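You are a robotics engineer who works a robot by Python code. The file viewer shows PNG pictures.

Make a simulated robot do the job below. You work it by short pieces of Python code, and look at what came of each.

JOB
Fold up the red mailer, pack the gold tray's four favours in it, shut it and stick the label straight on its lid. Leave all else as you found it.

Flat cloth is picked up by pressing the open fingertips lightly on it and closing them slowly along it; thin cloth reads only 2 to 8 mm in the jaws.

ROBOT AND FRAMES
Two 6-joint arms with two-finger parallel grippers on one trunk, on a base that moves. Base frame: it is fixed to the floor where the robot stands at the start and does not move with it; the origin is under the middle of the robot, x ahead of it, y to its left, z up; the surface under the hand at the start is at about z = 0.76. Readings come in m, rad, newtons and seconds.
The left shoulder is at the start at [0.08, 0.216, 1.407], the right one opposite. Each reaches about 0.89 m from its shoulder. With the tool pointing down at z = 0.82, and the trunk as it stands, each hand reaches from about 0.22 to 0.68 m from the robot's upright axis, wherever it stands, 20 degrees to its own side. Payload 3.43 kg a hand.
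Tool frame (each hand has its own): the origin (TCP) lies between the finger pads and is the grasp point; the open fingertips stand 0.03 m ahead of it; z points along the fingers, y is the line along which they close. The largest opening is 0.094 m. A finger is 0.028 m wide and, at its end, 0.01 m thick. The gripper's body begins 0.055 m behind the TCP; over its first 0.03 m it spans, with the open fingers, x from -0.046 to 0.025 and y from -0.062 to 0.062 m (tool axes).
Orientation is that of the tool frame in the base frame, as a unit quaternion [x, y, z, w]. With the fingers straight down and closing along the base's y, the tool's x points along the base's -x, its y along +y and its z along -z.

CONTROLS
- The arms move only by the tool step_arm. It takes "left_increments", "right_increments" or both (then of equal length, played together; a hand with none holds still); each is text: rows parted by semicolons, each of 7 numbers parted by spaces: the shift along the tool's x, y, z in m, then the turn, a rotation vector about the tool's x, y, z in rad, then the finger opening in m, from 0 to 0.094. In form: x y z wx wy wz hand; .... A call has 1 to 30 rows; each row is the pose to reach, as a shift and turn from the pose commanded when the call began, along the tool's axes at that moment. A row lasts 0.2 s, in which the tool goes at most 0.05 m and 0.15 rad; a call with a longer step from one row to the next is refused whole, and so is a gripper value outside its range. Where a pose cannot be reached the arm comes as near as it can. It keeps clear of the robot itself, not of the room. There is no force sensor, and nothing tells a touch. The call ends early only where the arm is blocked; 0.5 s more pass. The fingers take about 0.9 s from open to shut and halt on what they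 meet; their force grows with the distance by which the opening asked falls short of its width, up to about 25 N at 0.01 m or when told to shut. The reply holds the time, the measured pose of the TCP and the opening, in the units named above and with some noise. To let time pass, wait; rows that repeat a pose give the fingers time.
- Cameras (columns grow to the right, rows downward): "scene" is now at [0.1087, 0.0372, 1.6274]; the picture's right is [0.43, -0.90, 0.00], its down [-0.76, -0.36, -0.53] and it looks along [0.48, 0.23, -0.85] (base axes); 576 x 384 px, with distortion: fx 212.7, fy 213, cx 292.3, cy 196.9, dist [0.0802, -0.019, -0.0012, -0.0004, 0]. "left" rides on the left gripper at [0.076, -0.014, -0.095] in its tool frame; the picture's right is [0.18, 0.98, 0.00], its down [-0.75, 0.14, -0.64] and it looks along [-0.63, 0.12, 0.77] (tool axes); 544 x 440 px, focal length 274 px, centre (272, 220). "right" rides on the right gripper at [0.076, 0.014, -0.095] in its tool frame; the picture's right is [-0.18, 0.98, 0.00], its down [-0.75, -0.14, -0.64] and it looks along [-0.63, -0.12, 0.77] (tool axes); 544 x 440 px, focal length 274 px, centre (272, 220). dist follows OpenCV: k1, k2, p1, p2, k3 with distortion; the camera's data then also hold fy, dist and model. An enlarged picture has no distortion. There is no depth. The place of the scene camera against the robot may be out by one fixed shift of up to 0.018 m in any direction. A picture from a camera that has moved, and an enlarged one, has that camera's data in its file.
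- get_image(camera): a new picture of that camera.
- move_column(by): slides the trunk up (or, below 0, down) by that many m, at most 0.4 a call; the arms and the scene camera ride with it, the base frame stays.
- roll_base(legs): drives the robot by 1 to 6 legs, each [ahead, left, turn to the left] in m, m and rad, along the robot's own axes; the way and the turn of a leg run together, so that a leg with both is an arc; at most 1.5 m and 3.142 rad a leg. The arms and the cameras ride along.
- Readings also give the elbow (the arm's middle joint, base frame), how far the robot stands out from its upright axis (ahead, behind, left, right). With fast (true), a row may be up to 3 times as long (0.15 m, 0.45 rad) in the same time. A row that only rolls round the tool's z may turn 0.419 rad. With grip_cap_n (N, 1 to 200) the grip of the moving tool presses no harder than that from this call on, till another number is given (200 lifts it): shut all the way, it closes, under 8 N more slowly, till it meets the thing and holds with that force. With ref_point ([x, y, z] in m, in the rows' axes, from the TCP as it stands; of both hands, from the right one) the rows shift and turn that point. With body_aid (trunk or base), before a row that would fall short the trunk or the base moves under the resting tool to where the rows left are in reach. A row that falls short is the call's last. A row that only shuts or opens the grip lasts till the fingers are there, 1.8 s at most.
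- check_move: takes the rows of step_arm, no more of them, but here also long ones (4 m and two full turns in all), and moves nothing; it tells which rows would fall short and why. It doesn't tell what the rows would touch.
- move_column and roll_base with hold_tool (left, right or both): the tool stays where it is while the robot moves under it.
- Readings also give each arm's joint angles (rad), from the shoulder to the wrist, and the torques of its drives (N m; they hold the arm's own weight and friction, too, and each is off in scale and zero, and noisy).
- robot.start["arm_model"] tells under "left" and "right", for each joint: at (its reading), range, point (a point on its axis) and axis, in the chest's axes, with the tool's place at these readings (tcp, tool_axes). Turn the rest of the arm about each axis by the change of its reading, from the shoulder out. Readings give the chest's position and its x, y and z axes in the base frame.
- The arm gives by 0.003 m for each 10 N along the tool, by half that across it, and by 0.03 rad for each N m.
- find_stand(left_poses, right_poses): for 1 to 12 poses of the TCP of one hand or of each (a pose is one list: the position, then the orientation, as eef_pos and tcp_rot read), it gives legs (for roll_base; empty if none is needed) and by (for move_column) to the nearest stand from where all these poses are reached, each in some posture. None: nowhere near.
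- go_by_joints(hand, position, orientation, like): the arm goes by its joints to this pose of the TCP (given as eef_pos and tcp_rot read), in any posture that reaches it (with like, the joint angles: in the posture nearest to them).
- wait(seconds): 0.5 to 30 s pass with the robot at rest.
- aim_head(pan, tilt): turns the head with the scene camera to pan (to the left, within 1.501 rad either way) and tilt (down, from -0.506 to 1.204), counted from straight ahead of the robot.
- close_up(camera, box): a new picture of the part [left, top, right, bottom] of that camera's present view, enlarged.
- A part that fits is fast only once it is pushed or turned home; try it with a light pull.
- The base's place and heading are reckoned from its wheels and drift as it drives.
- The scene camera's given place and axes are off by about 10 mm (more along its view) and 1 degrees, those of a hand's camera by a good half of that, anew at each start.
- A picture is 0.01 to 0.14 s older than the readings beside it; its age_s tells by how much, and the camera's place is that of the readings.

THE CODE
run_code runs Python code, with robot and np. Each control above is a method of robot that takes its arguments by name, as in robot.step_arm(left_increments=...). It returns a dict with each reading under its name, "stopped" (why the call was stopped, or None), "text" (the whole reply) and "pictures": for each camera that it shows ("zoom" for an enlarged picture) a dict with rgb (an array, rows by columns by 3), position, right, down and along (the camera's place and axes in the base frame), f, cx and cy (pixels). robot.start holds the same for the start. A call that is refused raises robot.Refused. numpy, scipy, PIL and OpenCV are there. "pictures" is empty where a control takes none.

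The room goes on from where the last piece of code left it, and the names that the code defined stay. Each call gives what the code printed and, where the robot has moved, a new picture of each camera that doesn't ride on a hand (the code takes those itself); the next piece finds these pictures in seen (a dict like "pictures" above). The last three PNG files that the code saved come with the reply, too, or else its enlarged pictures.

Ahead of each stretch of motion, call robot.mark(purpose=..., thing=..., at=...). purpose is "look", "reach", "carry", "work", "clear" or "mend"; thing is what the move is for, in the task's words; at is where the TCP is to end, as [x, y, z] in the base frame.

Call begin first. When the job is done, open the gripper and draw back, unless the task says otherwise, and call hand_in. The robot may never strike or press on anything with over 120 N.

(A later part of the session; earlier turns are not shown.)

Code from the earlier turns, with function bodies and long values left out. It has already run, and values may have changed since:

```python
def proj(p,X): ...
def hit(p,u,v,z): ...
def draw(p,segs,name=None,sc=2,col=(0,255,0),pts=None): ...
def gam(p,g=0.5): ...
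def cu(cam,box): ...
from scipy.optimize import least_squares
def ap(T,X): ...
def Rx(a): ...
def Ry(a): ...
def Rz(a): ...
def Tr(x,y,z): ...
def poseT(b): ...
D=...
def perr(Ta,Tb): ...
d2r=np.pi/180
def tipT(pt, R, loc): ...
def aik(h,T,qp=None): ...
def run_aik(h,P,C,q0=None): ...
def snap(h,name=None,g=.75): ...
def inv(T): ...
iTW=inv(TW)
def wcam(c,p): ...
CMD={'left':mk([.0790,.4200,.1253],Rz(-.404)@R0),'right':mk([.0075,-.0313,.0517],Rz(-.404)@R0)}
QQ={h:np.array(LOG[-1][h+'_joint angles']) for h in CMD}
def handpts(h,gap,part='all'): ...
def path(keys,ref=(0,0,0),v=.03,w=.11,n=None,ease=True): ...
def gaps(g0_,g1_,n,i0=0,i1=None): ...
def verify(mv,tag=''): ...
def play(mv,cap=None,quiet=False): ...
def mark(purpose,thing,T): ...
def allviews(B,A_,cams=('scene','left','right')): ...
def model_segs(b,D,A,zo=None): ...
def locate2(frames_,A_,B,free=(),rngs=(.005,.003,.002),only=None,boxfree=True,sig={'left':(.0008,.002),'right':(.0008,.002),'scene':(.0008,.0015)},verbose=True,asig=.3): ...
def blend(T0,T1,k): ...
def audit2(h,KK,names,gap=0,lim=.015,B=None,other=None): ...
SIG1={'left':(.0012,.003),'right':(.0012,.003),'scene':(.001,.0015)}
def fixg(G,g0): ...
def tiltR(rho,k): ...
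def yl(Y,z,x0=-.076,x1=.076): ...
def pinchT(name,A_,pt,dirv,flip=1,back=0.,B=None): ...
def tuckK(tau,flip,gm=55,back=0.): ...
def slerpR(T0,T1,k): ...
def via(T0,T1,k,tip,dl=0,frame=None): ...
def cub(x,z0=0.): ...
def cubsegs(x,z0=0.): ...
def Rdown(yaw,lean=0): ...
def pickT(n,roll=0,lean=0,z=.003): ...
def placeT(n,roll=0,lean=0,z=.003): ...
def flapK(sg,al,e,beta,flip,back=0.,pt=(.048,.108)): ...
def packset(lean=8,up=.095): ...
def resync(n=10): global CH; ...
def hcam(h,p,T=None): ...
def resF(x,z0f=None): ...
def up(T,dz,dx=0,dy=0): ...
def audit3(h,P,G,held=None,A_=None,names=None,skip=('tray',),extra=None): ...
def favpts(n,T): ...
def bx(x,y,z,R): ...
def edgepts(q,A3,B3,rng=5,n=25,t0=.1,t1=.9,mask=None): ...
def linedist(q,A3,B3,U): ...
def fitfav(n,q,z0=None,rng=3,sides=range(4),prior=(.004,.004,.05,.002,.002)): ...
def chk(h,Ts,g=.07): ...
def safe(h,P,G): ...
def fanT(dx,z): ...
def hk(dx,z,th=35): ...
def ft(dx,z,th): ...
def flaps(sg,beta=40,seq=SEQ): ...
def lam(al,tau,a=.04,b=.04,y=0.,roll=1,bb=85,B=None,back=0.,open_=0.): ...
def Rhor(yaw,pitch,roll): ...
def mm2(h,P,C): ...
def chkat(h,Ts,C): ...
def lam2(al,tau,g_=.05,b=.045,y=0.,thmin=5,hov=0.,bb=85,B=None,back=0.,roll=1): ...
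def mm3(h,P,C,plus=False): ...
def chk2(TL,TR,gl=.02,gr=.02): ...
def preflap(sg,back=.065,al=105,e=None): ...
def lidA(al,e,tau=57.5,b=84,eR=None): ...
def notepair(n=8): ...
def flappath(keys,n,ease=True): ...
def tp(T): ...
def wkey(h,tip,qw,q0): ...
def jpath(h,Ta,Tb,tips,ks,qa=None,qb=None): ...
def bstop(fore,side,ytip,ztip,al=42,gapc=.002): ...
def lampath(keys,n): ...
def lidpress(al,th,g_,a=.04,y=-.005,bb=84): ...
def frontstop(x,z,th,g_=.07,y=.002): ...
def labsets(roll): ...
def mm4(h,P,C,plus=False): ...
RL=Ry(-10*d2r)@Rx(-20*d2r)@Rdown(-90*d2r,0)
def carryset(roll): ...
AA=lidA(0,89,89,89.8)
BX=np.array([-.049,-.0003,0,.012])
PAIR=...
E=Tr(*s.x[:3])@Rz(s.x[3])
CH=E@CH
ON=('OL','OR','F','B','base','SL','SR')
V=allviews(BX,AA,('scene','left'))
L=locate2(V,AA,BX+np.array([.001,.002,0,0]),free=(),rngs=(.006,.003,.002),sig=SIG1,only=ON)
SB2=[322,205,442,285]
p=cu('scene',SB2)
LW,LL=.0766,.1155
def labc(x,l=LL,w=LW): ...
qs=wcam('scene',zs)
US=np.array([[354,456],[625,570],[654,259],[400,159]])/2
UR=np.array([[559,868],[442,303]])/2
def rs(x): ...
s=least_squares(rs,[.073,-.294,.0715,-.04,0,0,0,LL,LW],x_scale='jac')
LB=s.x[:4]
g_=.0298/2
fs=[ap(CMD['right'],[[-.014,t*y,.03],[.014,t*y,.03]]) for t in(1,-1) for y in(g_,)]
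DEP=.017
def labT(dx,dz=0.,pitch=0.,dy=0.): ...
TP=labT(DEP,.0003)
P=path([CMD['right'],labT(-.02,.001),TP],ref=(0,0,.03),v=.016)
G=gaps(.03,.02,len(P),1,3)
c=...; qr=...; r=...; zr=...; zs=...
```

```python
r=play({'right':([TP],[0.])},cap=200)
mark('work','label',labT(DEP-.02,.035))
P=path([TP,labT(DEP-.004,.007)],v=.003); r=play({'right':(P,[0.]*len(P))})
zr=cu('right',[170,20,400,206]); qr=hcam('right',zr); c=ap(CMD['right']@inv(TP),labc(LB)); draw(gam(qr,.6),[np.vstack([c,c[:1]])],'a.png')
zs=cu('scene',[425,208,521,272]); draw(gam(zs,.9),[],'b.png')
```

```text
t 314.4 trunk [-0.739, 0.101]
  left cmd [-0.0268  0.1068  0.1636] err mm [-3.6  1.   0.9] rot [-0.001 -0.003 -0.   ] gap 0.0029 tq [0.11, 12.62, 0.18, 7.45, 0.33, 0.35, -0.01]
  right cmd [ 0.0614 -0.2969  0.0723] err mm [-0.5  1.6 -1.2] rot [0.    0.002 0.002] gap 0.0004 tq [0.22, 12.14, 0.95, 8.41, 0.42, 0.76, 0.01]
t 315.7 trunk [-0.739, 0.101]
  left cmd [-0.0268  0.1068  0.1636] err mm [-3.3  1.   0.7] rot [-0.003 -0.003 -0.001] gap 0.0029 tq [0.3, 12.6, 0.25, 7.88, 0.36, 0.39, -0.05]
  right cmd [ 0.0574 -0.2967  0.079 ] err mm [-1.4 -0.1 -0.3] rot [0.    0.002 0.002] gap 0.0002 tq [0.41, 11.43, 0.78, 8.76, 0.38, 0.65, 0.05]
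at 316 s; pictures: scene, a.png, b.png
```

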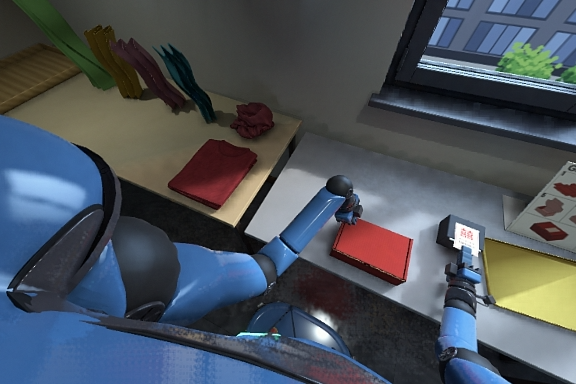

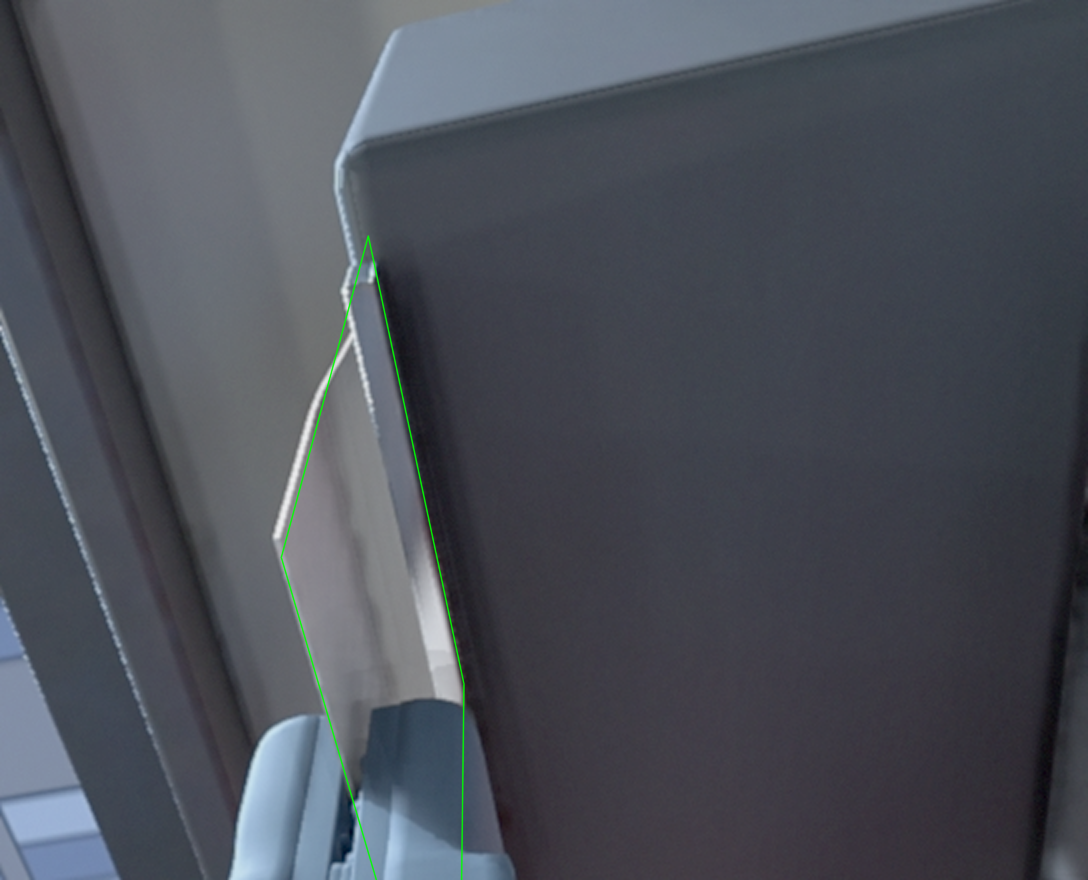

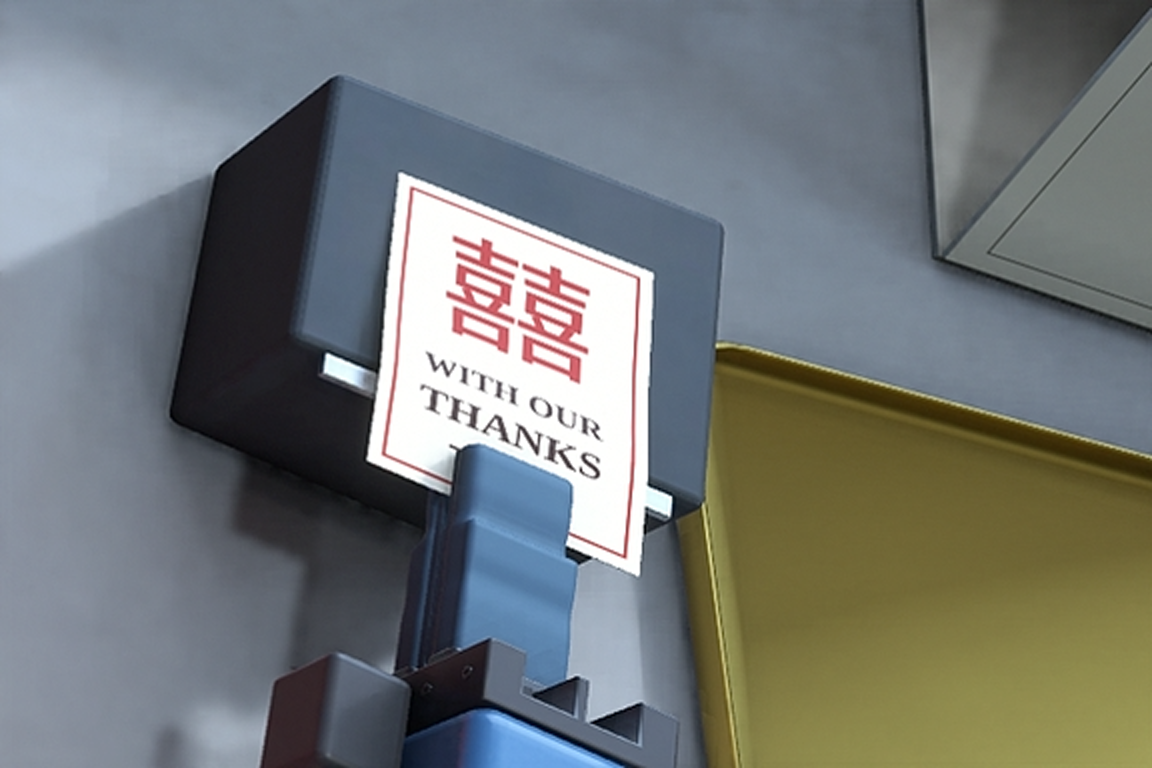

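```python
P=path([CMD['right'],labT(DEP-.012,.03),labT(DEP-.025,.058)],v=.012); mark('carry','label',P[-1]); r=play({'right':(P,[0.]*len(P))})
zr=cu('right',[150,20,400,222]); qr=hcam('right',zr); c=ap(CMD['right']@inv(TP),labc(LB)); draw(gam(qr,.6),[np.vstack([c,c[:1]])],'a.png')
zs=cu('scene',[425,208,521,272]); draw(gam(zs,.9),[],'b.png')
```

```text
t 317.3 trunk [-0.739, 0.101]
  left cmd [-0.0268  0.1068  0.1636] err mm [-3.6  0.9  0.9] rot [ 0.001 -0.003 -0.002] gap 0.0029 tq [0.04, 12.42, 0.02, 7.97, 0.31, 0.38, -0.06]
  right cmd [ 0.0364 -0.2959  0.13  ] err mm [-0.6 -0.5 -1.5] rot [0.004 0.004 0.001] gap 0.0002 tq [0.41, 9.57, 0.13, 9.92, 0.72, 0.58, -0.06]
at 317 s; pictures: scene, a.png, b.png
```

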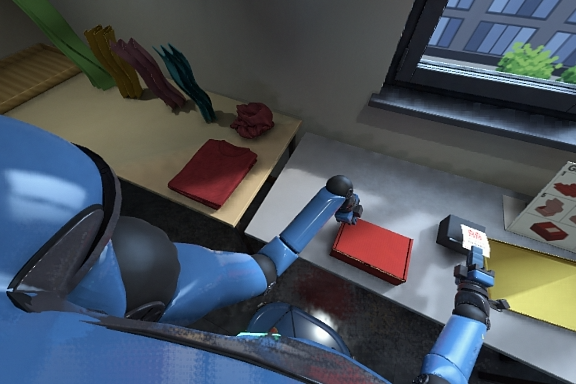

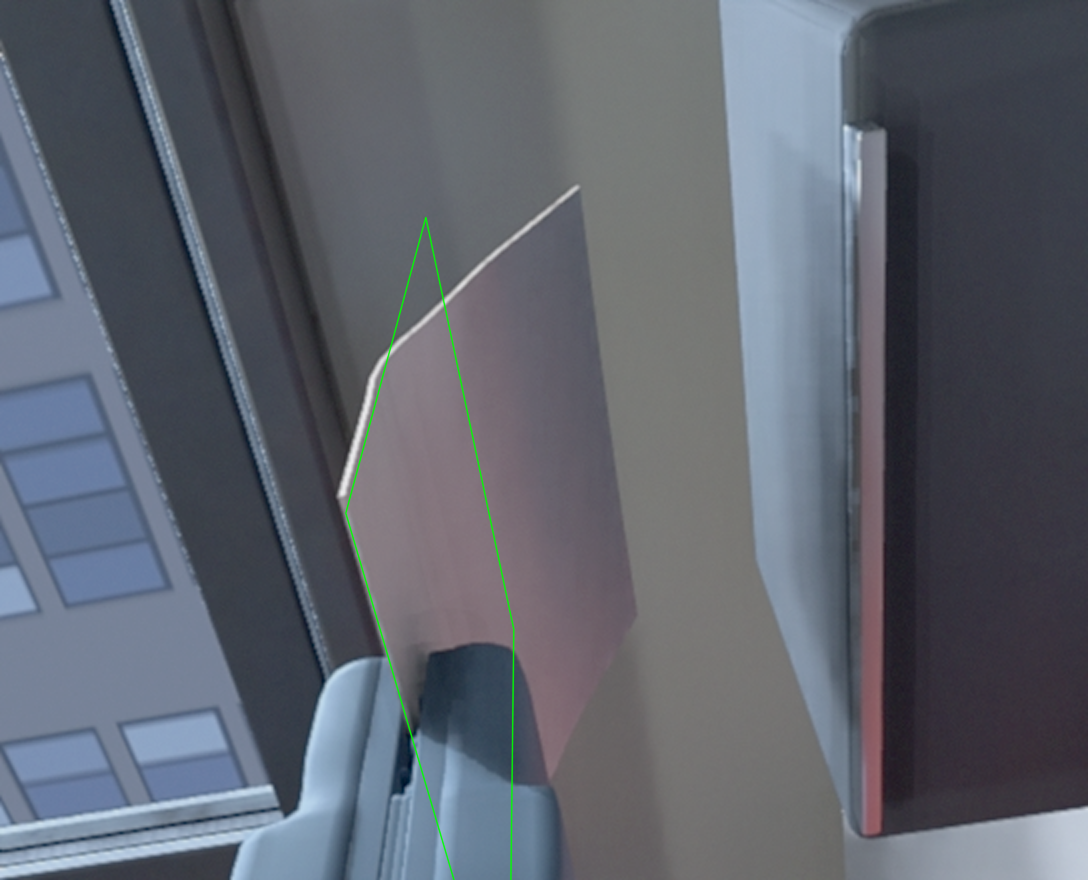

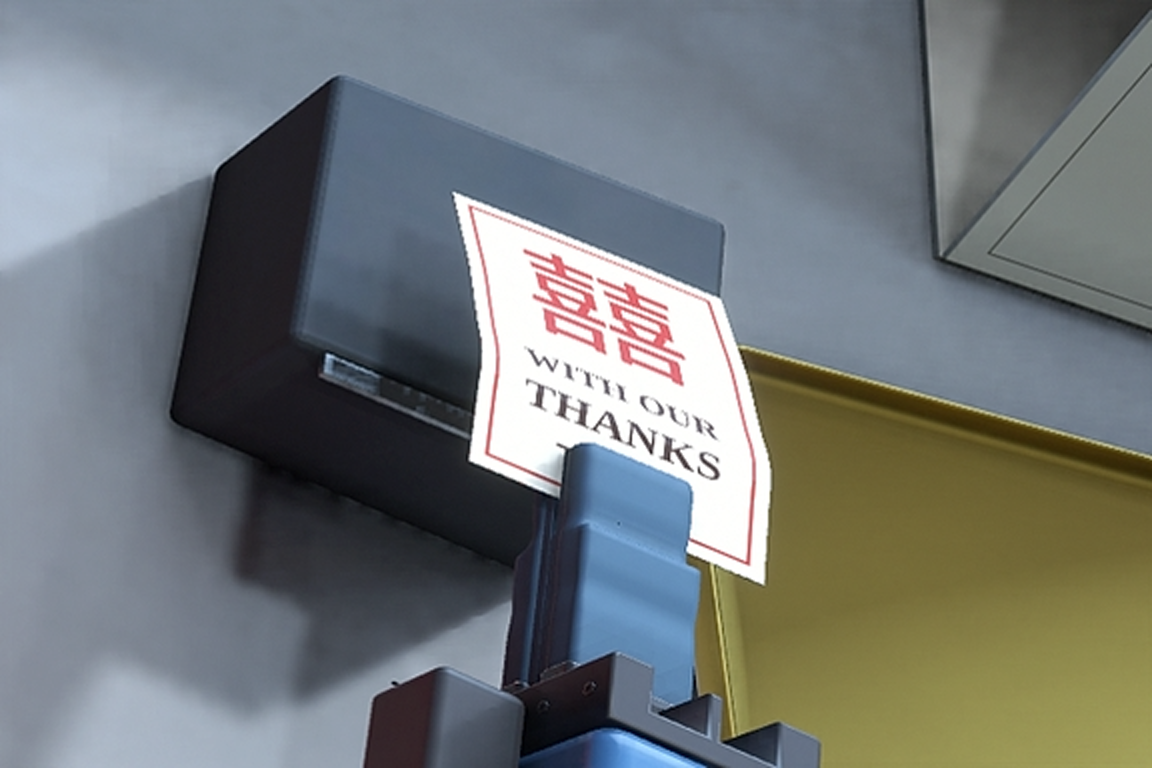

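```python
SG=LL/3
def labpts(T,x):
    """x: near-edge offset along the fingers, sideways, yaw, two droop angles, height; returns 4x2x3 (near..far; left,right)"""
    F=T@Tr(0,0,.03)@np.array([[0,-1,0,0],[0,0,-1,0],[1,0,0,0],[0,0,0,1.]])@Tr(-x[0],x[1],x[5])@Rz(x[2]); o=[]
    for a in(x[3],x[4]-x[3],0,0):
        o.append(ap(F,[[0,LW/2,0],[0,-LW/2,0]])); F=F@Tr(SG,0,0)@Ry(a)
    return np.array(o)
def labsegs(o): return [o[:,0],o[:,1]]+[e for e in o]
qs=wcam('scene',zs); OR_={(0,1):(342,497),(1,1):(376,372),(3,1):(579,187),(3,0):(637,615)}; OS_={(0,0):(468,461),(0,1):(765,585),(1,0):(481,352),(1,1):(771,468),(3,0):(453,192),(3,1):(720,298)}
def rs(x):
    o=labpts(CMD['right'],x)
    return np.r_[np.ravel([(proj(qr,o[k][None])[0]-np.array(u)/2)/(2 if k[0]==1 else .8) for k,u in OR_.items()]),np.ravel([(proj(qs,o[k][None]+x[6:9])[0]-np.array(u)/2)/(3 if k[0]==1 else .6) for k,u in OS_.items()]),x[6:9]/.004,x[5]/.001]
s=least_squares(rs,[DEP,0,0,.3,.4,0,0,0,0],x_scale='jac'); LS_=s.x[:6].copy(); print(s.x.round(4),s.fun.round(1))
o=labpts(CMD['right'],LS_); print(o.mean(1)-ap(CMD['right'],[0,0,.03]))
draw(gam(qr,.6),labsegs(o),'a.png'); draw(gam(qs,.9),labsegs(o+s.x[6:9]),'b.png')
BX=np.array([-.0475,.001,0,.006]); TBX=poseT(BX); ZL=.0812
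def hover(pitch,h,xf=.054,y=-.020):
    T=tipT([0,0,0],Rhor(-LS_[2],pitch,1),[0,0,.03]); o=labpts(T,LS_); return TBX@Tr(*(np.array([xf,y,ZL+h])-o[3].mean(0)))@T
TH_=hover(3,.012); print(tp(TH_))
K=[CMD['right'],tipT([-.01,-.235,.135],Rhor(-.025,0,1),[0,0,.03]),bx(-.046,-.11,.134,Rhor(0,0,1)),TH_]
P=path(K,ref=(0,0,.03),v=.022); G=[0.]*len(P); verify({'right':(P,G)}); print(safe('right',P,G))
Q,M=run_aik('right',P+[bx(-.0415,-.02,.096,Rhor(0,10,1)),bx(-.075,-.02,.108,Rhor(0,10,1))],CH,QQ['right']); print(np.c_[Q[:,[0,1,3,4,5,6]],M.min(1)].round(2))
audit3('right',P,G,ap(inv(CMD['right']),np.vstack([np.linspace(a,b,10) for a,b in o])),names=['LID','OR','F'])
```

```text
[ 0.0146 -0.0005  0.0024  0.2099  0.4814  0.0003 -0.0058 -0.0009 -0.0041] [-0.5  0.4  1.  -2.4  0.1  0.6  0.4  0.1  0.4 -0.  -0.8  0.2  0.2 -0.4  0.  -0.  -0.3 -0.3  0.6  0.  -1.5 -0.2 -1.   0.3]
[[-0.0146  0.0001  0.0003]
 [ 0.0239 -0.0014  0.0003]
 [ 0.0615 -0.0028 -0.0077]
 [ 0.0956 -0.0041 -0.0256]]
[-0.0402 -0.0195  0.1237]
 right rows 19 step [0.0223 0.0113] margin 0.48 j5 row18 dq 0.27 zmin 0.0812
 arm-arm 0.103 row 18
True
[[ 0.52  0.04  1.14 -0.94  0.61 -0.73  1.1 ]
 [ 0.52 -0.    1.2  -0.95  0.6  -0.71  1.15]
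 [ 0.51 -0.05  1.25 -0.96  0.59 -0.7   1.1 ]
 [ 0.5  -0.1   1.3  -0.96  0.59 -0.7   1.05]
 [ 0.49 -0.15  1.35 -0.95  0.58 -0.71  1.01]
 [ 0.47 -0.19  1.4  -0.93  0.57 -0.73  0.96]
 [ 0.44 -0.24  1.44 -0.89  0.56 -0.76  0.91]
 [ 0.41 -0.29  1.48 -0.83  0.54 -0.81  0.86]
 [ 0.37 -0.34  1.51 -0.76  0.53 -0.88  0.81]
 [ 0.31 -0.38  1.54 -0.65  0.51 -0.98  0.77]
 [ 0.23 -0.42  1.56 -0.5   0.49 -1.12  0.73]
 [ 0.13 -0.45  1.58 -0.3   0.46 -1.3   0.7 ]
 [ 0.02 -0.46  1.58 -0.05  0.45 -1.53  0.69]
 [-0.1  -0.46  1.59  0.22  0.46 -1.77  0.69]
 [-0.22 -0.46  1.58  0.48  0.48 -2.    0.7 ]
 [-0.33 -0.44  1.58  0.7   0.52 -2.19  0.71]
 [-0.43 -0.43  1.57  0.87  0.57 -2.34  0.66]
 [-0.51 -0.41  1.56  0.99  0.62 -2.44  0.56]
 [-0.58 -0.38  1.55  1.09  0.66 -2.52  0.48]
 [-0.57 -0.38  1.55  1.26  0.58 -2.66  0.34]
 [-0.69 -0.47  1.64  1.36  0.69 -2.73  0.28]]
{('body', 'OR'): (0.029, 9), ('fing', 'LID'): (0.029, 18), ('held', 'OR'): (0.026, 14), ('held', 'LID'): (0.013, 18)}
at 317 s; pictures: scene, a.png, b.png
```

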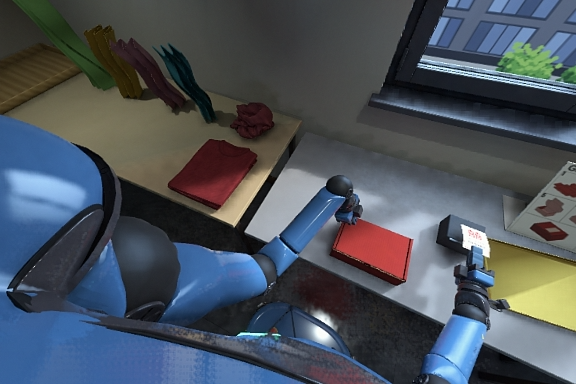

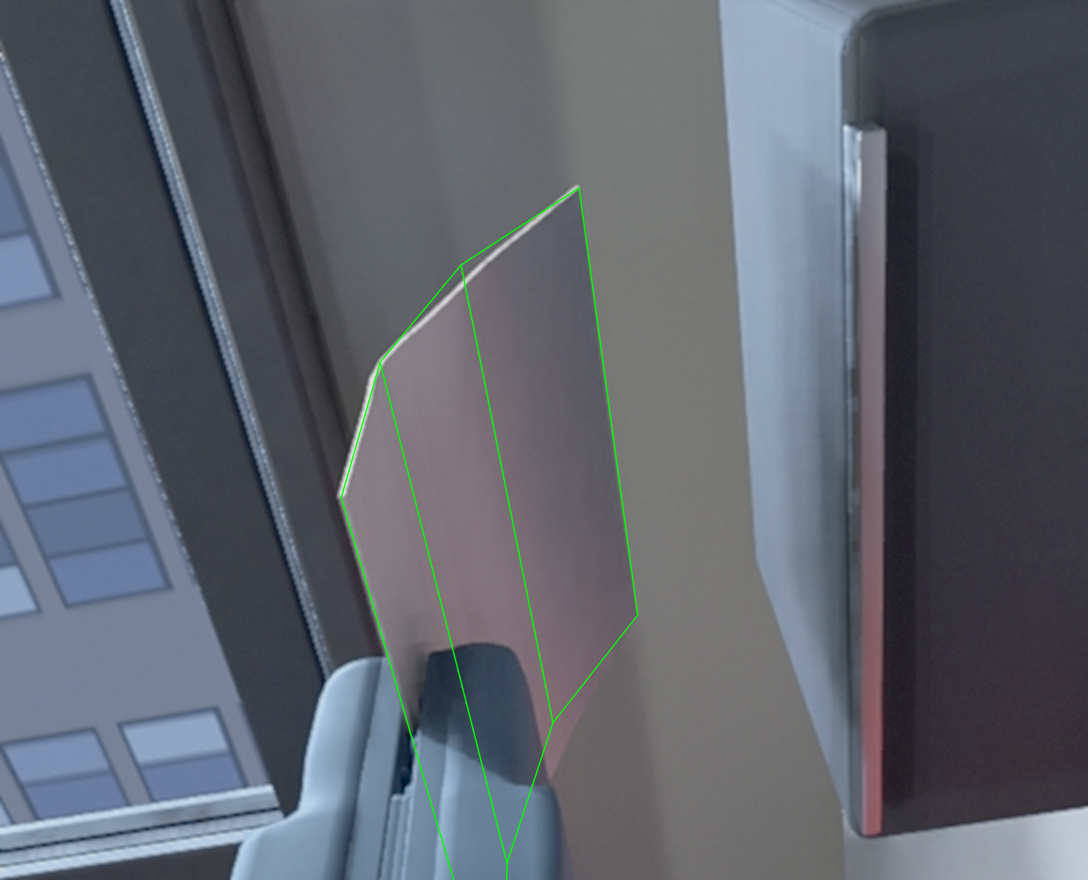

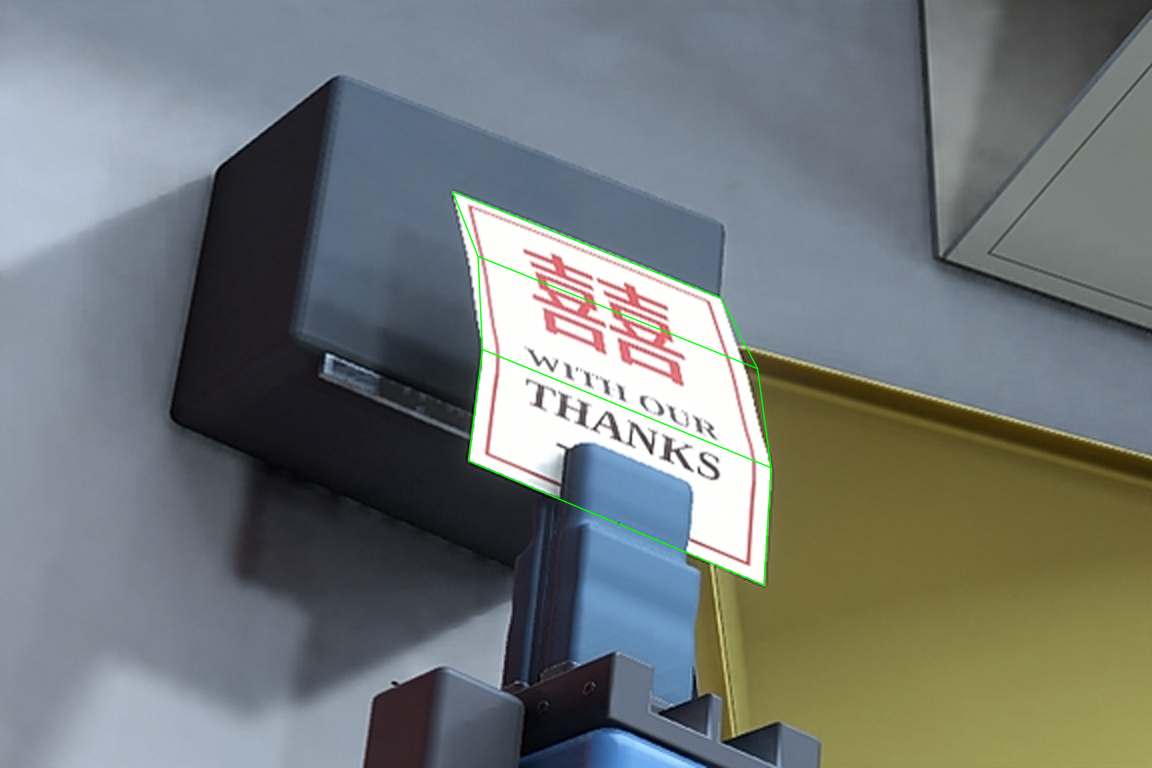

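```python
LS_[3]=.30; LS_[4]=.39
TH_=hover(3,.013,.056)
K=[CMD['right'],tipT([-.01,-.235,.137],Rhor(-.025,0,1),[0,0,.03]),bx(-.046,-.11,.136,Rhor(0,0,1)),TH_]
P=path(K,ref=(0,0,.03),v=.021); G=[0.]*len(P)
mark('carry','label',bx(-.043,-.02,.096,Rhor(0,10,1))); r=play({'right':(P,G)}); print(QQ['right'])
o=labpts(CMD['right'],LS_)
zs=cu('scene',SB2); qs=wcam('scene',zs); draw(gam(qs,.9),[],'a.png')
pl=snap('left'); draw(gam(hcam('left',pl),.8),labsegs(o)+model_segs(BX,D,AA),'b.png')
pr=snap('right'); draw(gam(hcam('right',pr),.8),labsegs(o)+model_segs(BX,D,AA),'c.png')
```

```text
t 321.7 trunk [-0.739, 0.101]
  left cmd [-0.0268  0.1068  0.1636] err mm [-3.3  1.1  0.7] rot [ 0.001 -0.003 -0.002] gap 0.0029 tq [0.09, 12.68, -0.01, 7.72, 0.32, 0.35, -0.05]
  right cmd [-0.1162 -0.0189  0.1265] err mm [-0.5  3.2 -1.9] rot [-0.002  0.004 -0.004] gap 0.0002 tq [0.25, 1.42, 0.43, 10.52, -0.86, 0.48, -0.04]
[-0.586 -0.382  0.     1.557  1.114  0.66  -2.548]
at 322 s; pictures: scene, a.png, b.png, c.png
```

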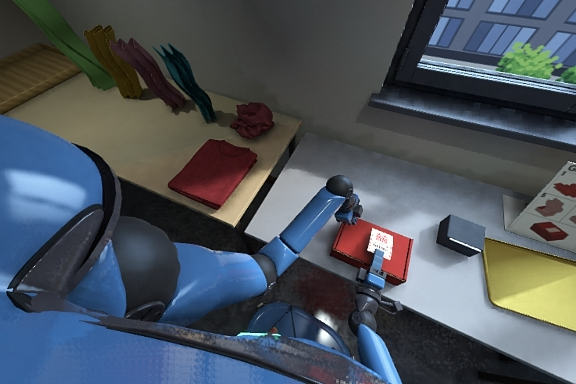

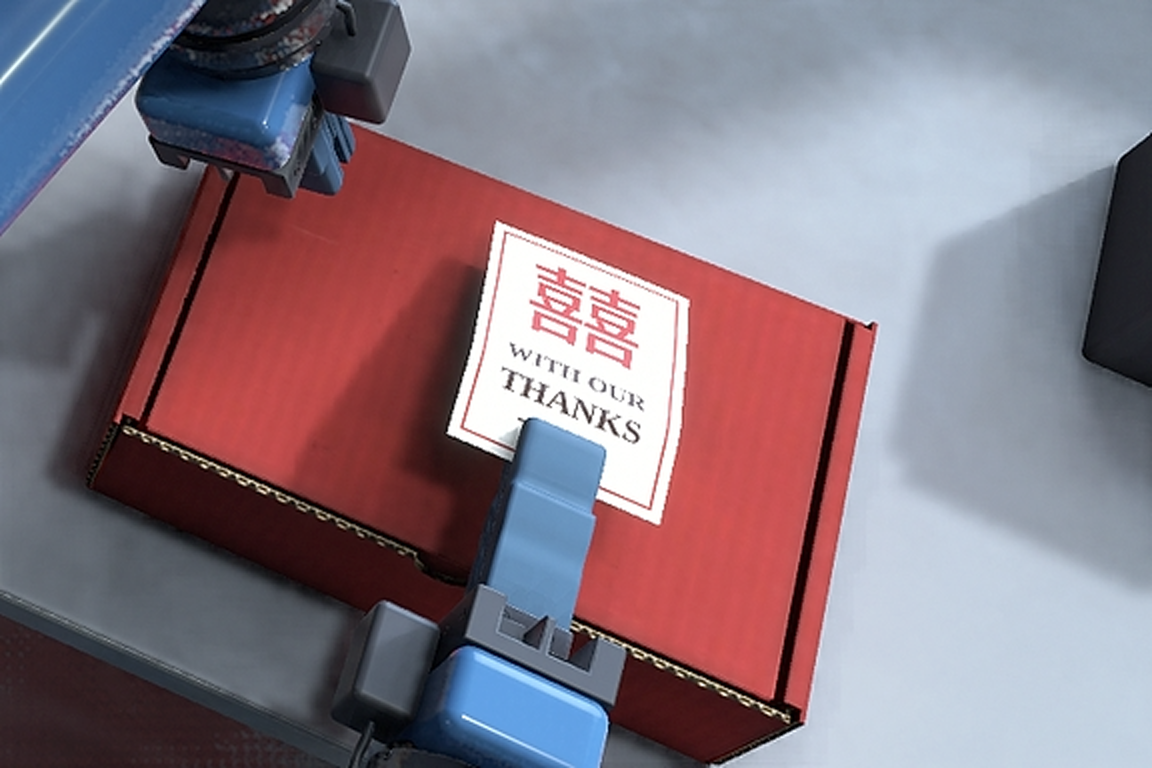

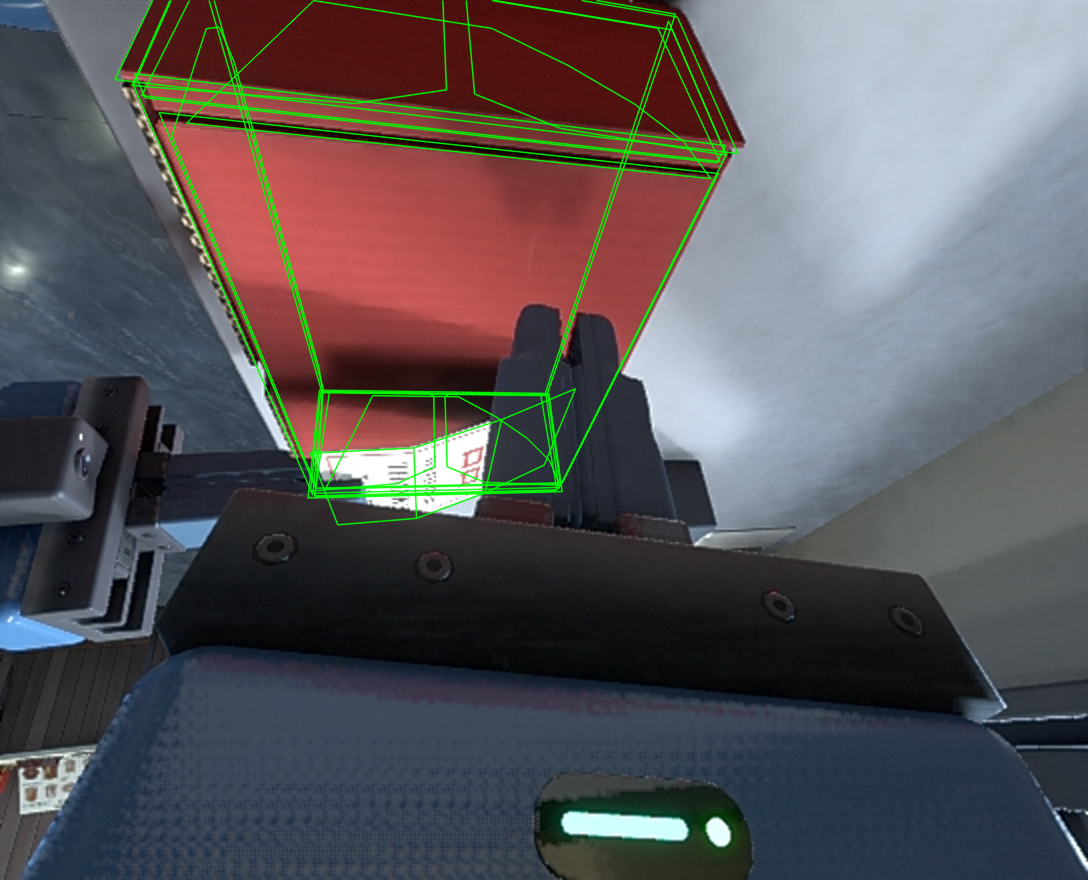

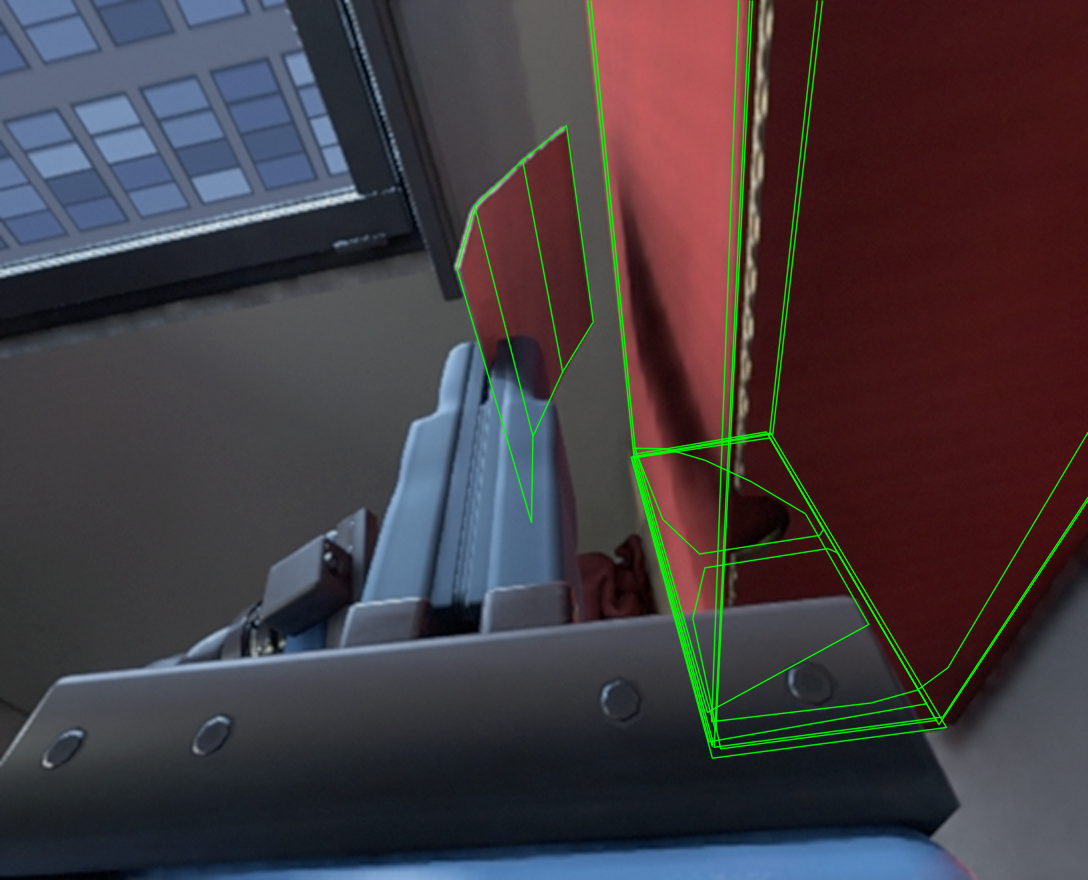

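```python
def fitlid(q,B0,z=.0812,rng=4):
    """lid's top face: left, right and back edges + front edge of the lid"""
    x=np.r_[B0[[0,1,3]],.1192,.0832,-.0795]
    def E3(x):
        T=poseT([x[0],x[1],0,x[2]]); w,xb,xf=x[3:]
        return [ap(T,e) for e in([[xf+.005,w,z],[.03,w,z]],[[xf+.005,-w,z],[xb-.005,-w,z]],[[xb,.07,z],[xb,-.11,z]],[[xf,.11,z],[xf,.02,z]],[[xf,-.06,z],[xf,-.11,z]])]
    x0=x.copy()
    for it,rg in enumerate((rng,2.5,2)):
        E=[edgepts(q,a,b,rg,30,.03,.97) for a,b in E3(x)]
        def res(v):
            o=np.concatenate([linedist(q,a,b,U) for (a,b),U in zip(E3(v),E)]); return np.r_[np.sign(o)*np.sqrt(np.log1p((o/.3)**2)),(v-x0)/np.array([.01,.01,.05,.001,.0001,.002])]
        s=least_squares(res,x,x_scale='jac'); x=s.x
    print('lid',[len(e) for e in E],np.median(np.abs(s.fun)).round(2),x.round(4)); return x,E3(x)
c=np.array([hit(qs,u/2,v/2,.0812) for u,v in[(847,319),(773,700),(146,418),(236,175)]]); print(c.round(4))
B0=np.array([(c[0,0]-.0832+ (c[1,0]+c[2,0])/2+.0795)/2,(c[1,1]+c[2,1])/2,0,np.arctan2(-(c[2,0]-c[1,0]),c[2,1]-c[1,1])]); print(B0)
xl,e3=fitlid(qs,B0,rng=2.5); TLd=poseT([xl[0],xl[1],0,xl[2]])
lc=np.array([hit(qs,u/2,v/2,zz) for (u,v),zz in zip([(446,434),(661,523),(689,298),(496,221)],[o[0,0,2],o[0,1,2],o[3,1,2],o[3,0,2]])])
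def res(v):
    oo=labpts(Tr(v[0],v[1],0)@Tr(*o[1].mean(0))@Rz(v[2])@Tr(*-o[1].mean(0))@CMD['right'],LS_); return oo
v=np.r_[(lc.mean(0)-o[[0,3]].reshape(-1,3).mean(0))[:2],0]
for it in range(2):
    ed=lambda oo:[(oo[3,0],oo[3,1]),(oo[0,0],oo[1,0]),(oo[0,1],oo[1,1]),(oo[0,0],oo[0,0]*.75+oo[0,1]*.25),(oo[0,1],oo[0,1]*.78+oo[0,0]*.22),(oo[2,0],oo[3,0]),(oo[2,1],oo[3,1])]
    E=[edgepts(qs,a,b,2,20) for a,b in ed(res(v))]
    s=least_squares(lambda v:np.concatenate([linedist(qs,a,b,U) for (a,b),U in zip(ed(res(v)),E)]),v,loss='soft_l1',f_scale=.3); v=s.x
oo=res(v); ob=ap(inv(TLd),oo.reshape(-1,3)).reshape(4,2,3); print('shift',v,'\nlabel in lid frame',ob.mean(1).round(4),'yaw deg',np.degrees(np.arctan2(-(ob[3,0,0]-ob[3,1,0]),ob[3,0,1]-ob[3,1,1])))
print('model in BX frame',ap(inv(TBX),o.mean(1)).round(4))
draw(gam(qs,.9),e3+labsegs(oo),'a.png')
```

```text
[[ 0.028  -0.116   0.0812]
 [-0.1313 -0.1174  0.0812]
 [-0.1307  0.1193  0.0812]
 [-0.0172  0.1208  0.0812]]
[-0.0534  0.001   0.     -0.0025]
lid [30, 30, 30, 30, 30] 0.2 [-0.0555  0.0027  0.0102  0.1192  0.0832 -0.0798]
shift [-0.0062  0.0024 -0.0034] 
label in lid frame [[-0.0516 -0.0189  0.126 ]
 [-0.0132 -0.0192  0.124 ]
 [ 0.0229 -0.0195  0.1107]
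 [ 0.0577 -0.0197  0.0942]] yaw deg -0.4348387177581645
model in BX frame [[-0.0534 -0.02    0.126 ]
 [-0.0149 -0.02    0.124 ]
 [ 0.0212 -0.02    0.1107]
 [ 0.056  -0.02    0.0942]]
at 322 s; pictures: a.png
```

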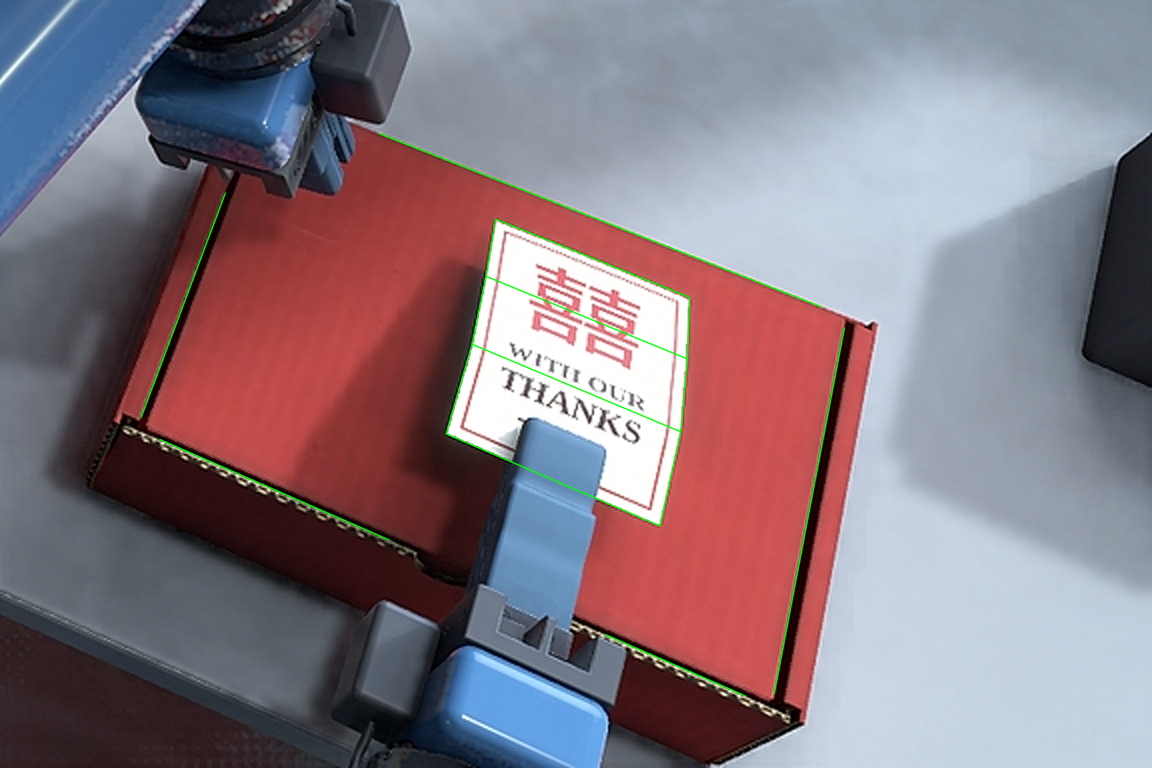

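```python
FE=o[3].mean(0).copy(); yw0=np.arctan2(CMD['right'][1,2],CMD['right'][0,2])+.3*d2r; FE[2]=ZL; print(yw0,FE)
UX=np.array([np.cos(yw0+LS_[2]),np.sin(yw0+LS_[2]),0]); H1=[0,0,.03+SG-LS_[0]]
def layT(t2,t3,p,lift=0.):
    t2*=d2r; t3*=d2r; h1=FE-UX*SG*(np.cos(t2)+np.cos(t3))+np.array([0,0,SG*(np.sin(t2)+np.sin(t3))+lift+.0003])
    T=tipT(h1,Rhor(yw0,p,1),H1); oo=labpts(T,LS_); d=h1-oo[1].mean(0); return Tr(*d)@T
K=[CMD['right'],layT(20.5,25.5,4,.003),layT(20.5,24.5,5),layT(17,14,8),layT(14.5,5,11),layT(13.7,0,13)]
PR=path(K,ref=H1,v=.006); n=len(PR); print([tp(T).round(4) for T in K])
RP=Rx(-9*d2r)@Rdown(-90*d2r,0); Hf=handpts('left',.003,'f')
def pressT(x,y,h,R=RP):
    Rw=TBX[:3,:3]@R[:3,:3]; d=(Hf@Rw.T)[:,2]; loc=Hf[d<d.min()+.0004].mean(0); return tipT(ap(TBX,[x,y,ZL+.0006+h]),Rw,loc)
PLf=path([CMD['left'],pressT(.034,.02,.045,blend(Tr(0,0,0)@RL,RP,.6)),pressT(.037,-.018,.018)],ref=(0,0,.03),n=n+1)
mv={'right':(PR,[0.]*n),'left':(PLf,[.003]*(n+1))}; verify(mv); t=chk2(PLf,PR+[PR[-1]],.003,0); print(t)
audit2('right',[(PR[-1],AA)],['LID','F'],0,lim=.02); print([aik('left',inv(CH)@pressT(x,-.02,0))[1].min().round(2) for x in(.037,0,-.04)])
if 'every row' in t:
    mark('work','label',PR[-1]); r=play(mv)
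    zs=cu('scene',SB2); draw(gam(zs,.9),[],'a.png')
    pl=snap('left'); draw(gam(pl,.9),[],'b.png')
    zr=cu('right',[170,20,420,222]); draw(gam(zr,.7),[],'c.png')
```

```text
0.008866705628563013 [ 0.0086 -0.0187  0.0812]
[array([-0.0388, -0.0195,  0.1249]), array([-0.0387, -0.02  ,  0.1159]), array([-0.0389, -0.02  ,  0.1128]), array([-0.0419, -0.0201,  0.1051]), array([-0.0432, -0.0201,  0.0988]), array([-0.0433, -0.0201,  0.0957])]
 right rows 8 step [0.0037 0.0311] margin 0.20 j5 row7 dq 0.08 zmin 0.0686
 left rows 9 step [0.0176 0.0341] margin 0.43 j4 row3 dq 0.1 zmin 0.0998
 arm-arm 0.062 row 8
every row is in reach
0 m0.20 [-0.043 -0.02   0.096] body {} fing {'F': 0.008, 'LID': 0.005} z0.069 
[np.float64(0.58), np.float64(0.51), np.float64(0.45)]
t 324.0 trunk [-0.739, 0.101]
  left cmd [-0.0103 -0.0259  0.1316] err mm [-3.5 -1.   0. ] rot [-0.    -0.005  0.004] gap 0.0029 tq [0.64, 17.95, 0.15, 7.7, 0.22, 0.18, -0.07]
  right cmd [-0.1199 -0.0196  0.1025] err mm [-0.1  2.3  1.1] rot [ 0.002 -0.    -0.   ] gap 0.0002 tq [0.27, 1.7, -0.04, 9.97, -0.85, 0.2, 0.02]
at 324 s; pictures: scene, a.png, b.png, c.png
```

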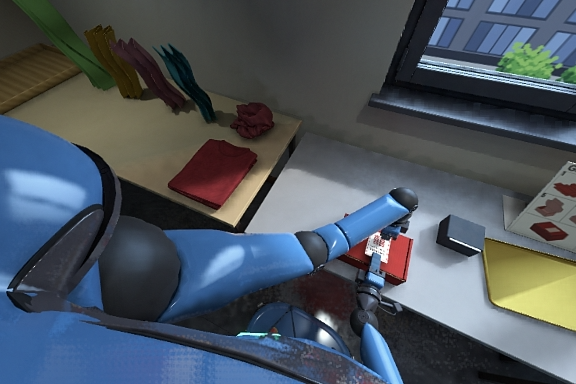

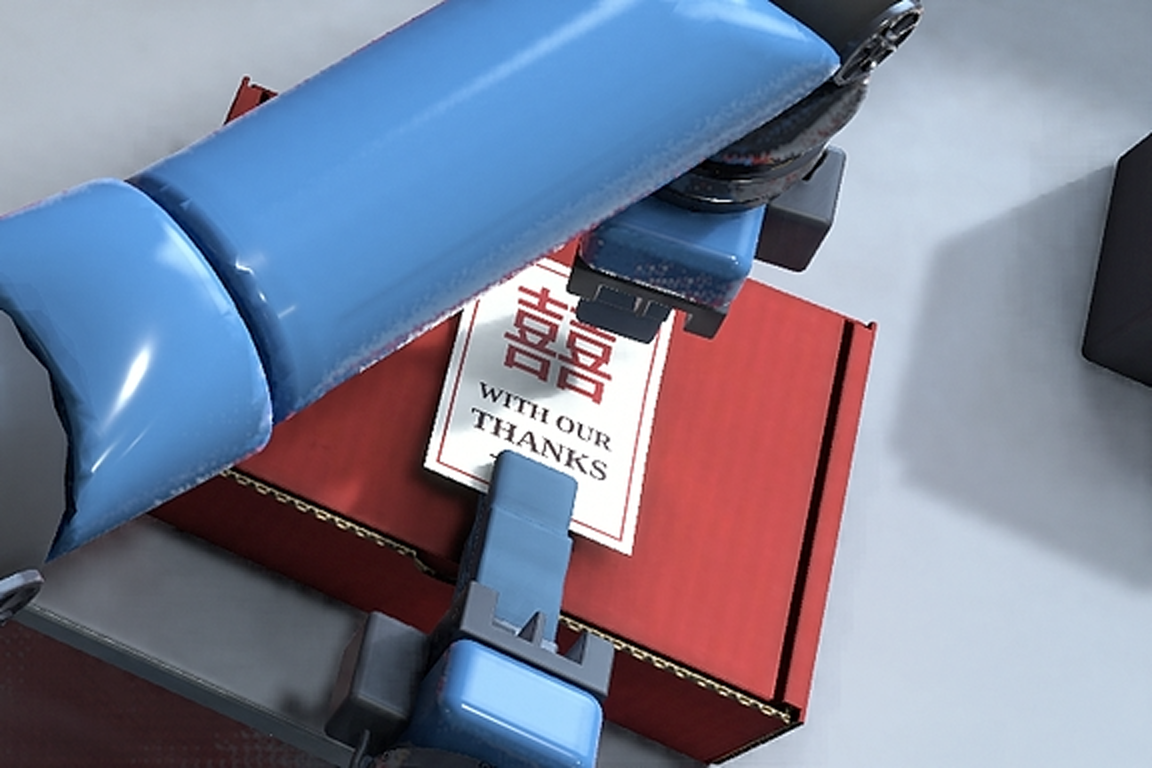

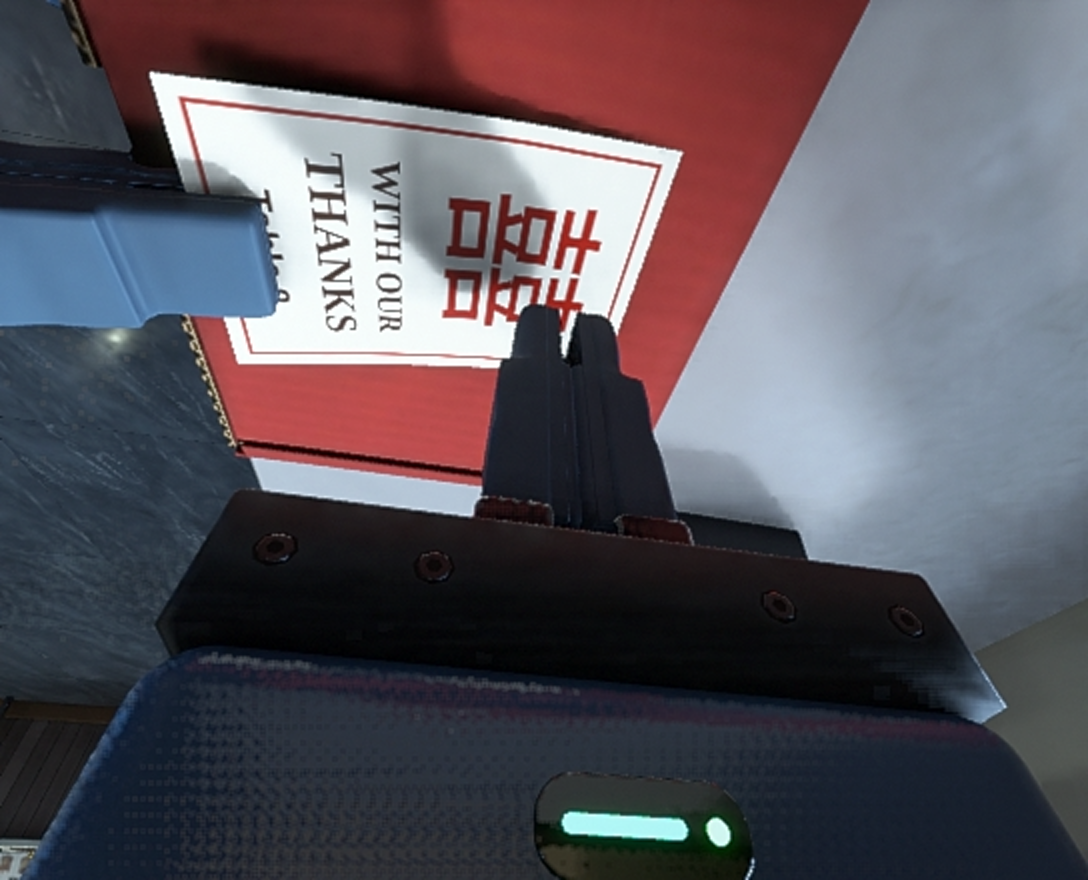

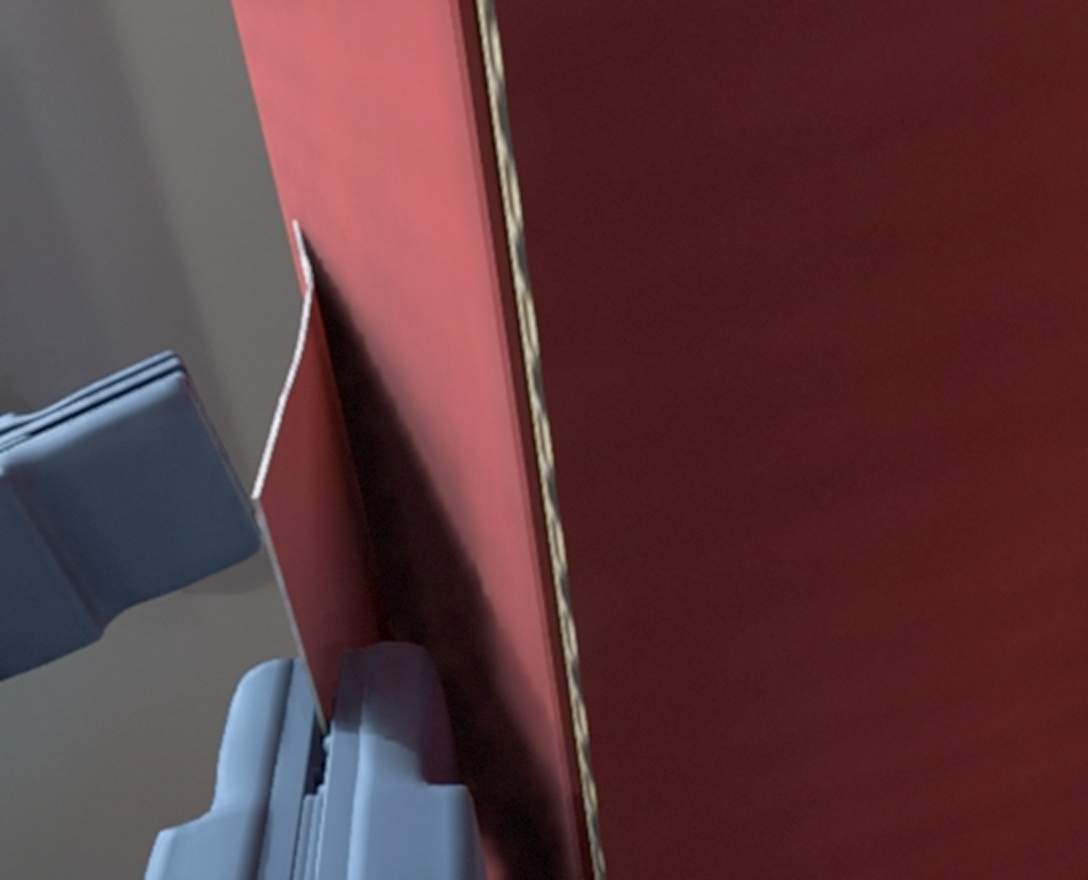

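```python
def fitline(q,u0,u1,z,rng=3):
    a=hit(q,*u0,z); b=hit(q,*u1,z); U=edgepts(q,a,b,rng,40,.03,.97); X=np.array([hit(q,u,v,z) for u,v in U])[:,:2]
    for it in range(3):
        m=X.mean(0); d=np.linalg.svd(X-m)[2][0]; e=(X-m)@[-d[1],d[0]]; X=X[np.abs(e)<max(2.5*e.std(),.0001)]
    if d@(b-a)[:2]<0: d=-d
    return m,d,len(X),e.std()
ql=hcam('left',pl)
for nm,u0,u1,z_ in[('label far',(682,157),(622,332),.0818),('lid back',(865,6),(660,420),.0805),('label left 3rd',(675,151),(520,123),.083),('lid right',(250,443),(475,473),.081)]:
    m,d,k,sd=fitline(ql,np.array(u0)/2,np.array(u1)/2,z_); print(nm,ap(inv(TBX),np.r_[m,z_]).round(4),'ang %.2f'%np.degrees(np.arctan2(d[1],d[0])),k,round(sd,5))
print(ap(inv(TBX),hit(ql,342,76.5,.0818)),tp(CMD['left']))
qr=hcam('right',zr); Tl=CMD['left']; segs=[ap(Tl,[[-.014,s*.0115,.03],[.014,s*.0115,.03]]) for s in(1,-1)]+[ap(TBX,[[.056,-.058,ZL],[.056,.018,ZL]]),ap(TBX,[[.083,-.11,ZL],[.083,.018,ZL]]),ap(TBX,[[-.0795,-.11,ZL],[-.0795,.018,ZL]])]
draw(gam(qr,.7),segs,'a.png')
```

```text
label far [ 0.057  -0.0082  0.0818] ang -89.76 40 4e-05
lid back [ 0.0836 -0.0096  0.0805] ang -89.60 40 5e-05
label left 3rd [0.036  0.0196 0.083 ] ang -178.23 40 4e-05
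lid right [-0.0266 -0.1182  0.081 ] ang 0.80 38 0.00015
[0.0573 0.0195 0.0818] [ 0.037  -0.0318  0.102 ]
at 324 s; pictures: a.png
```

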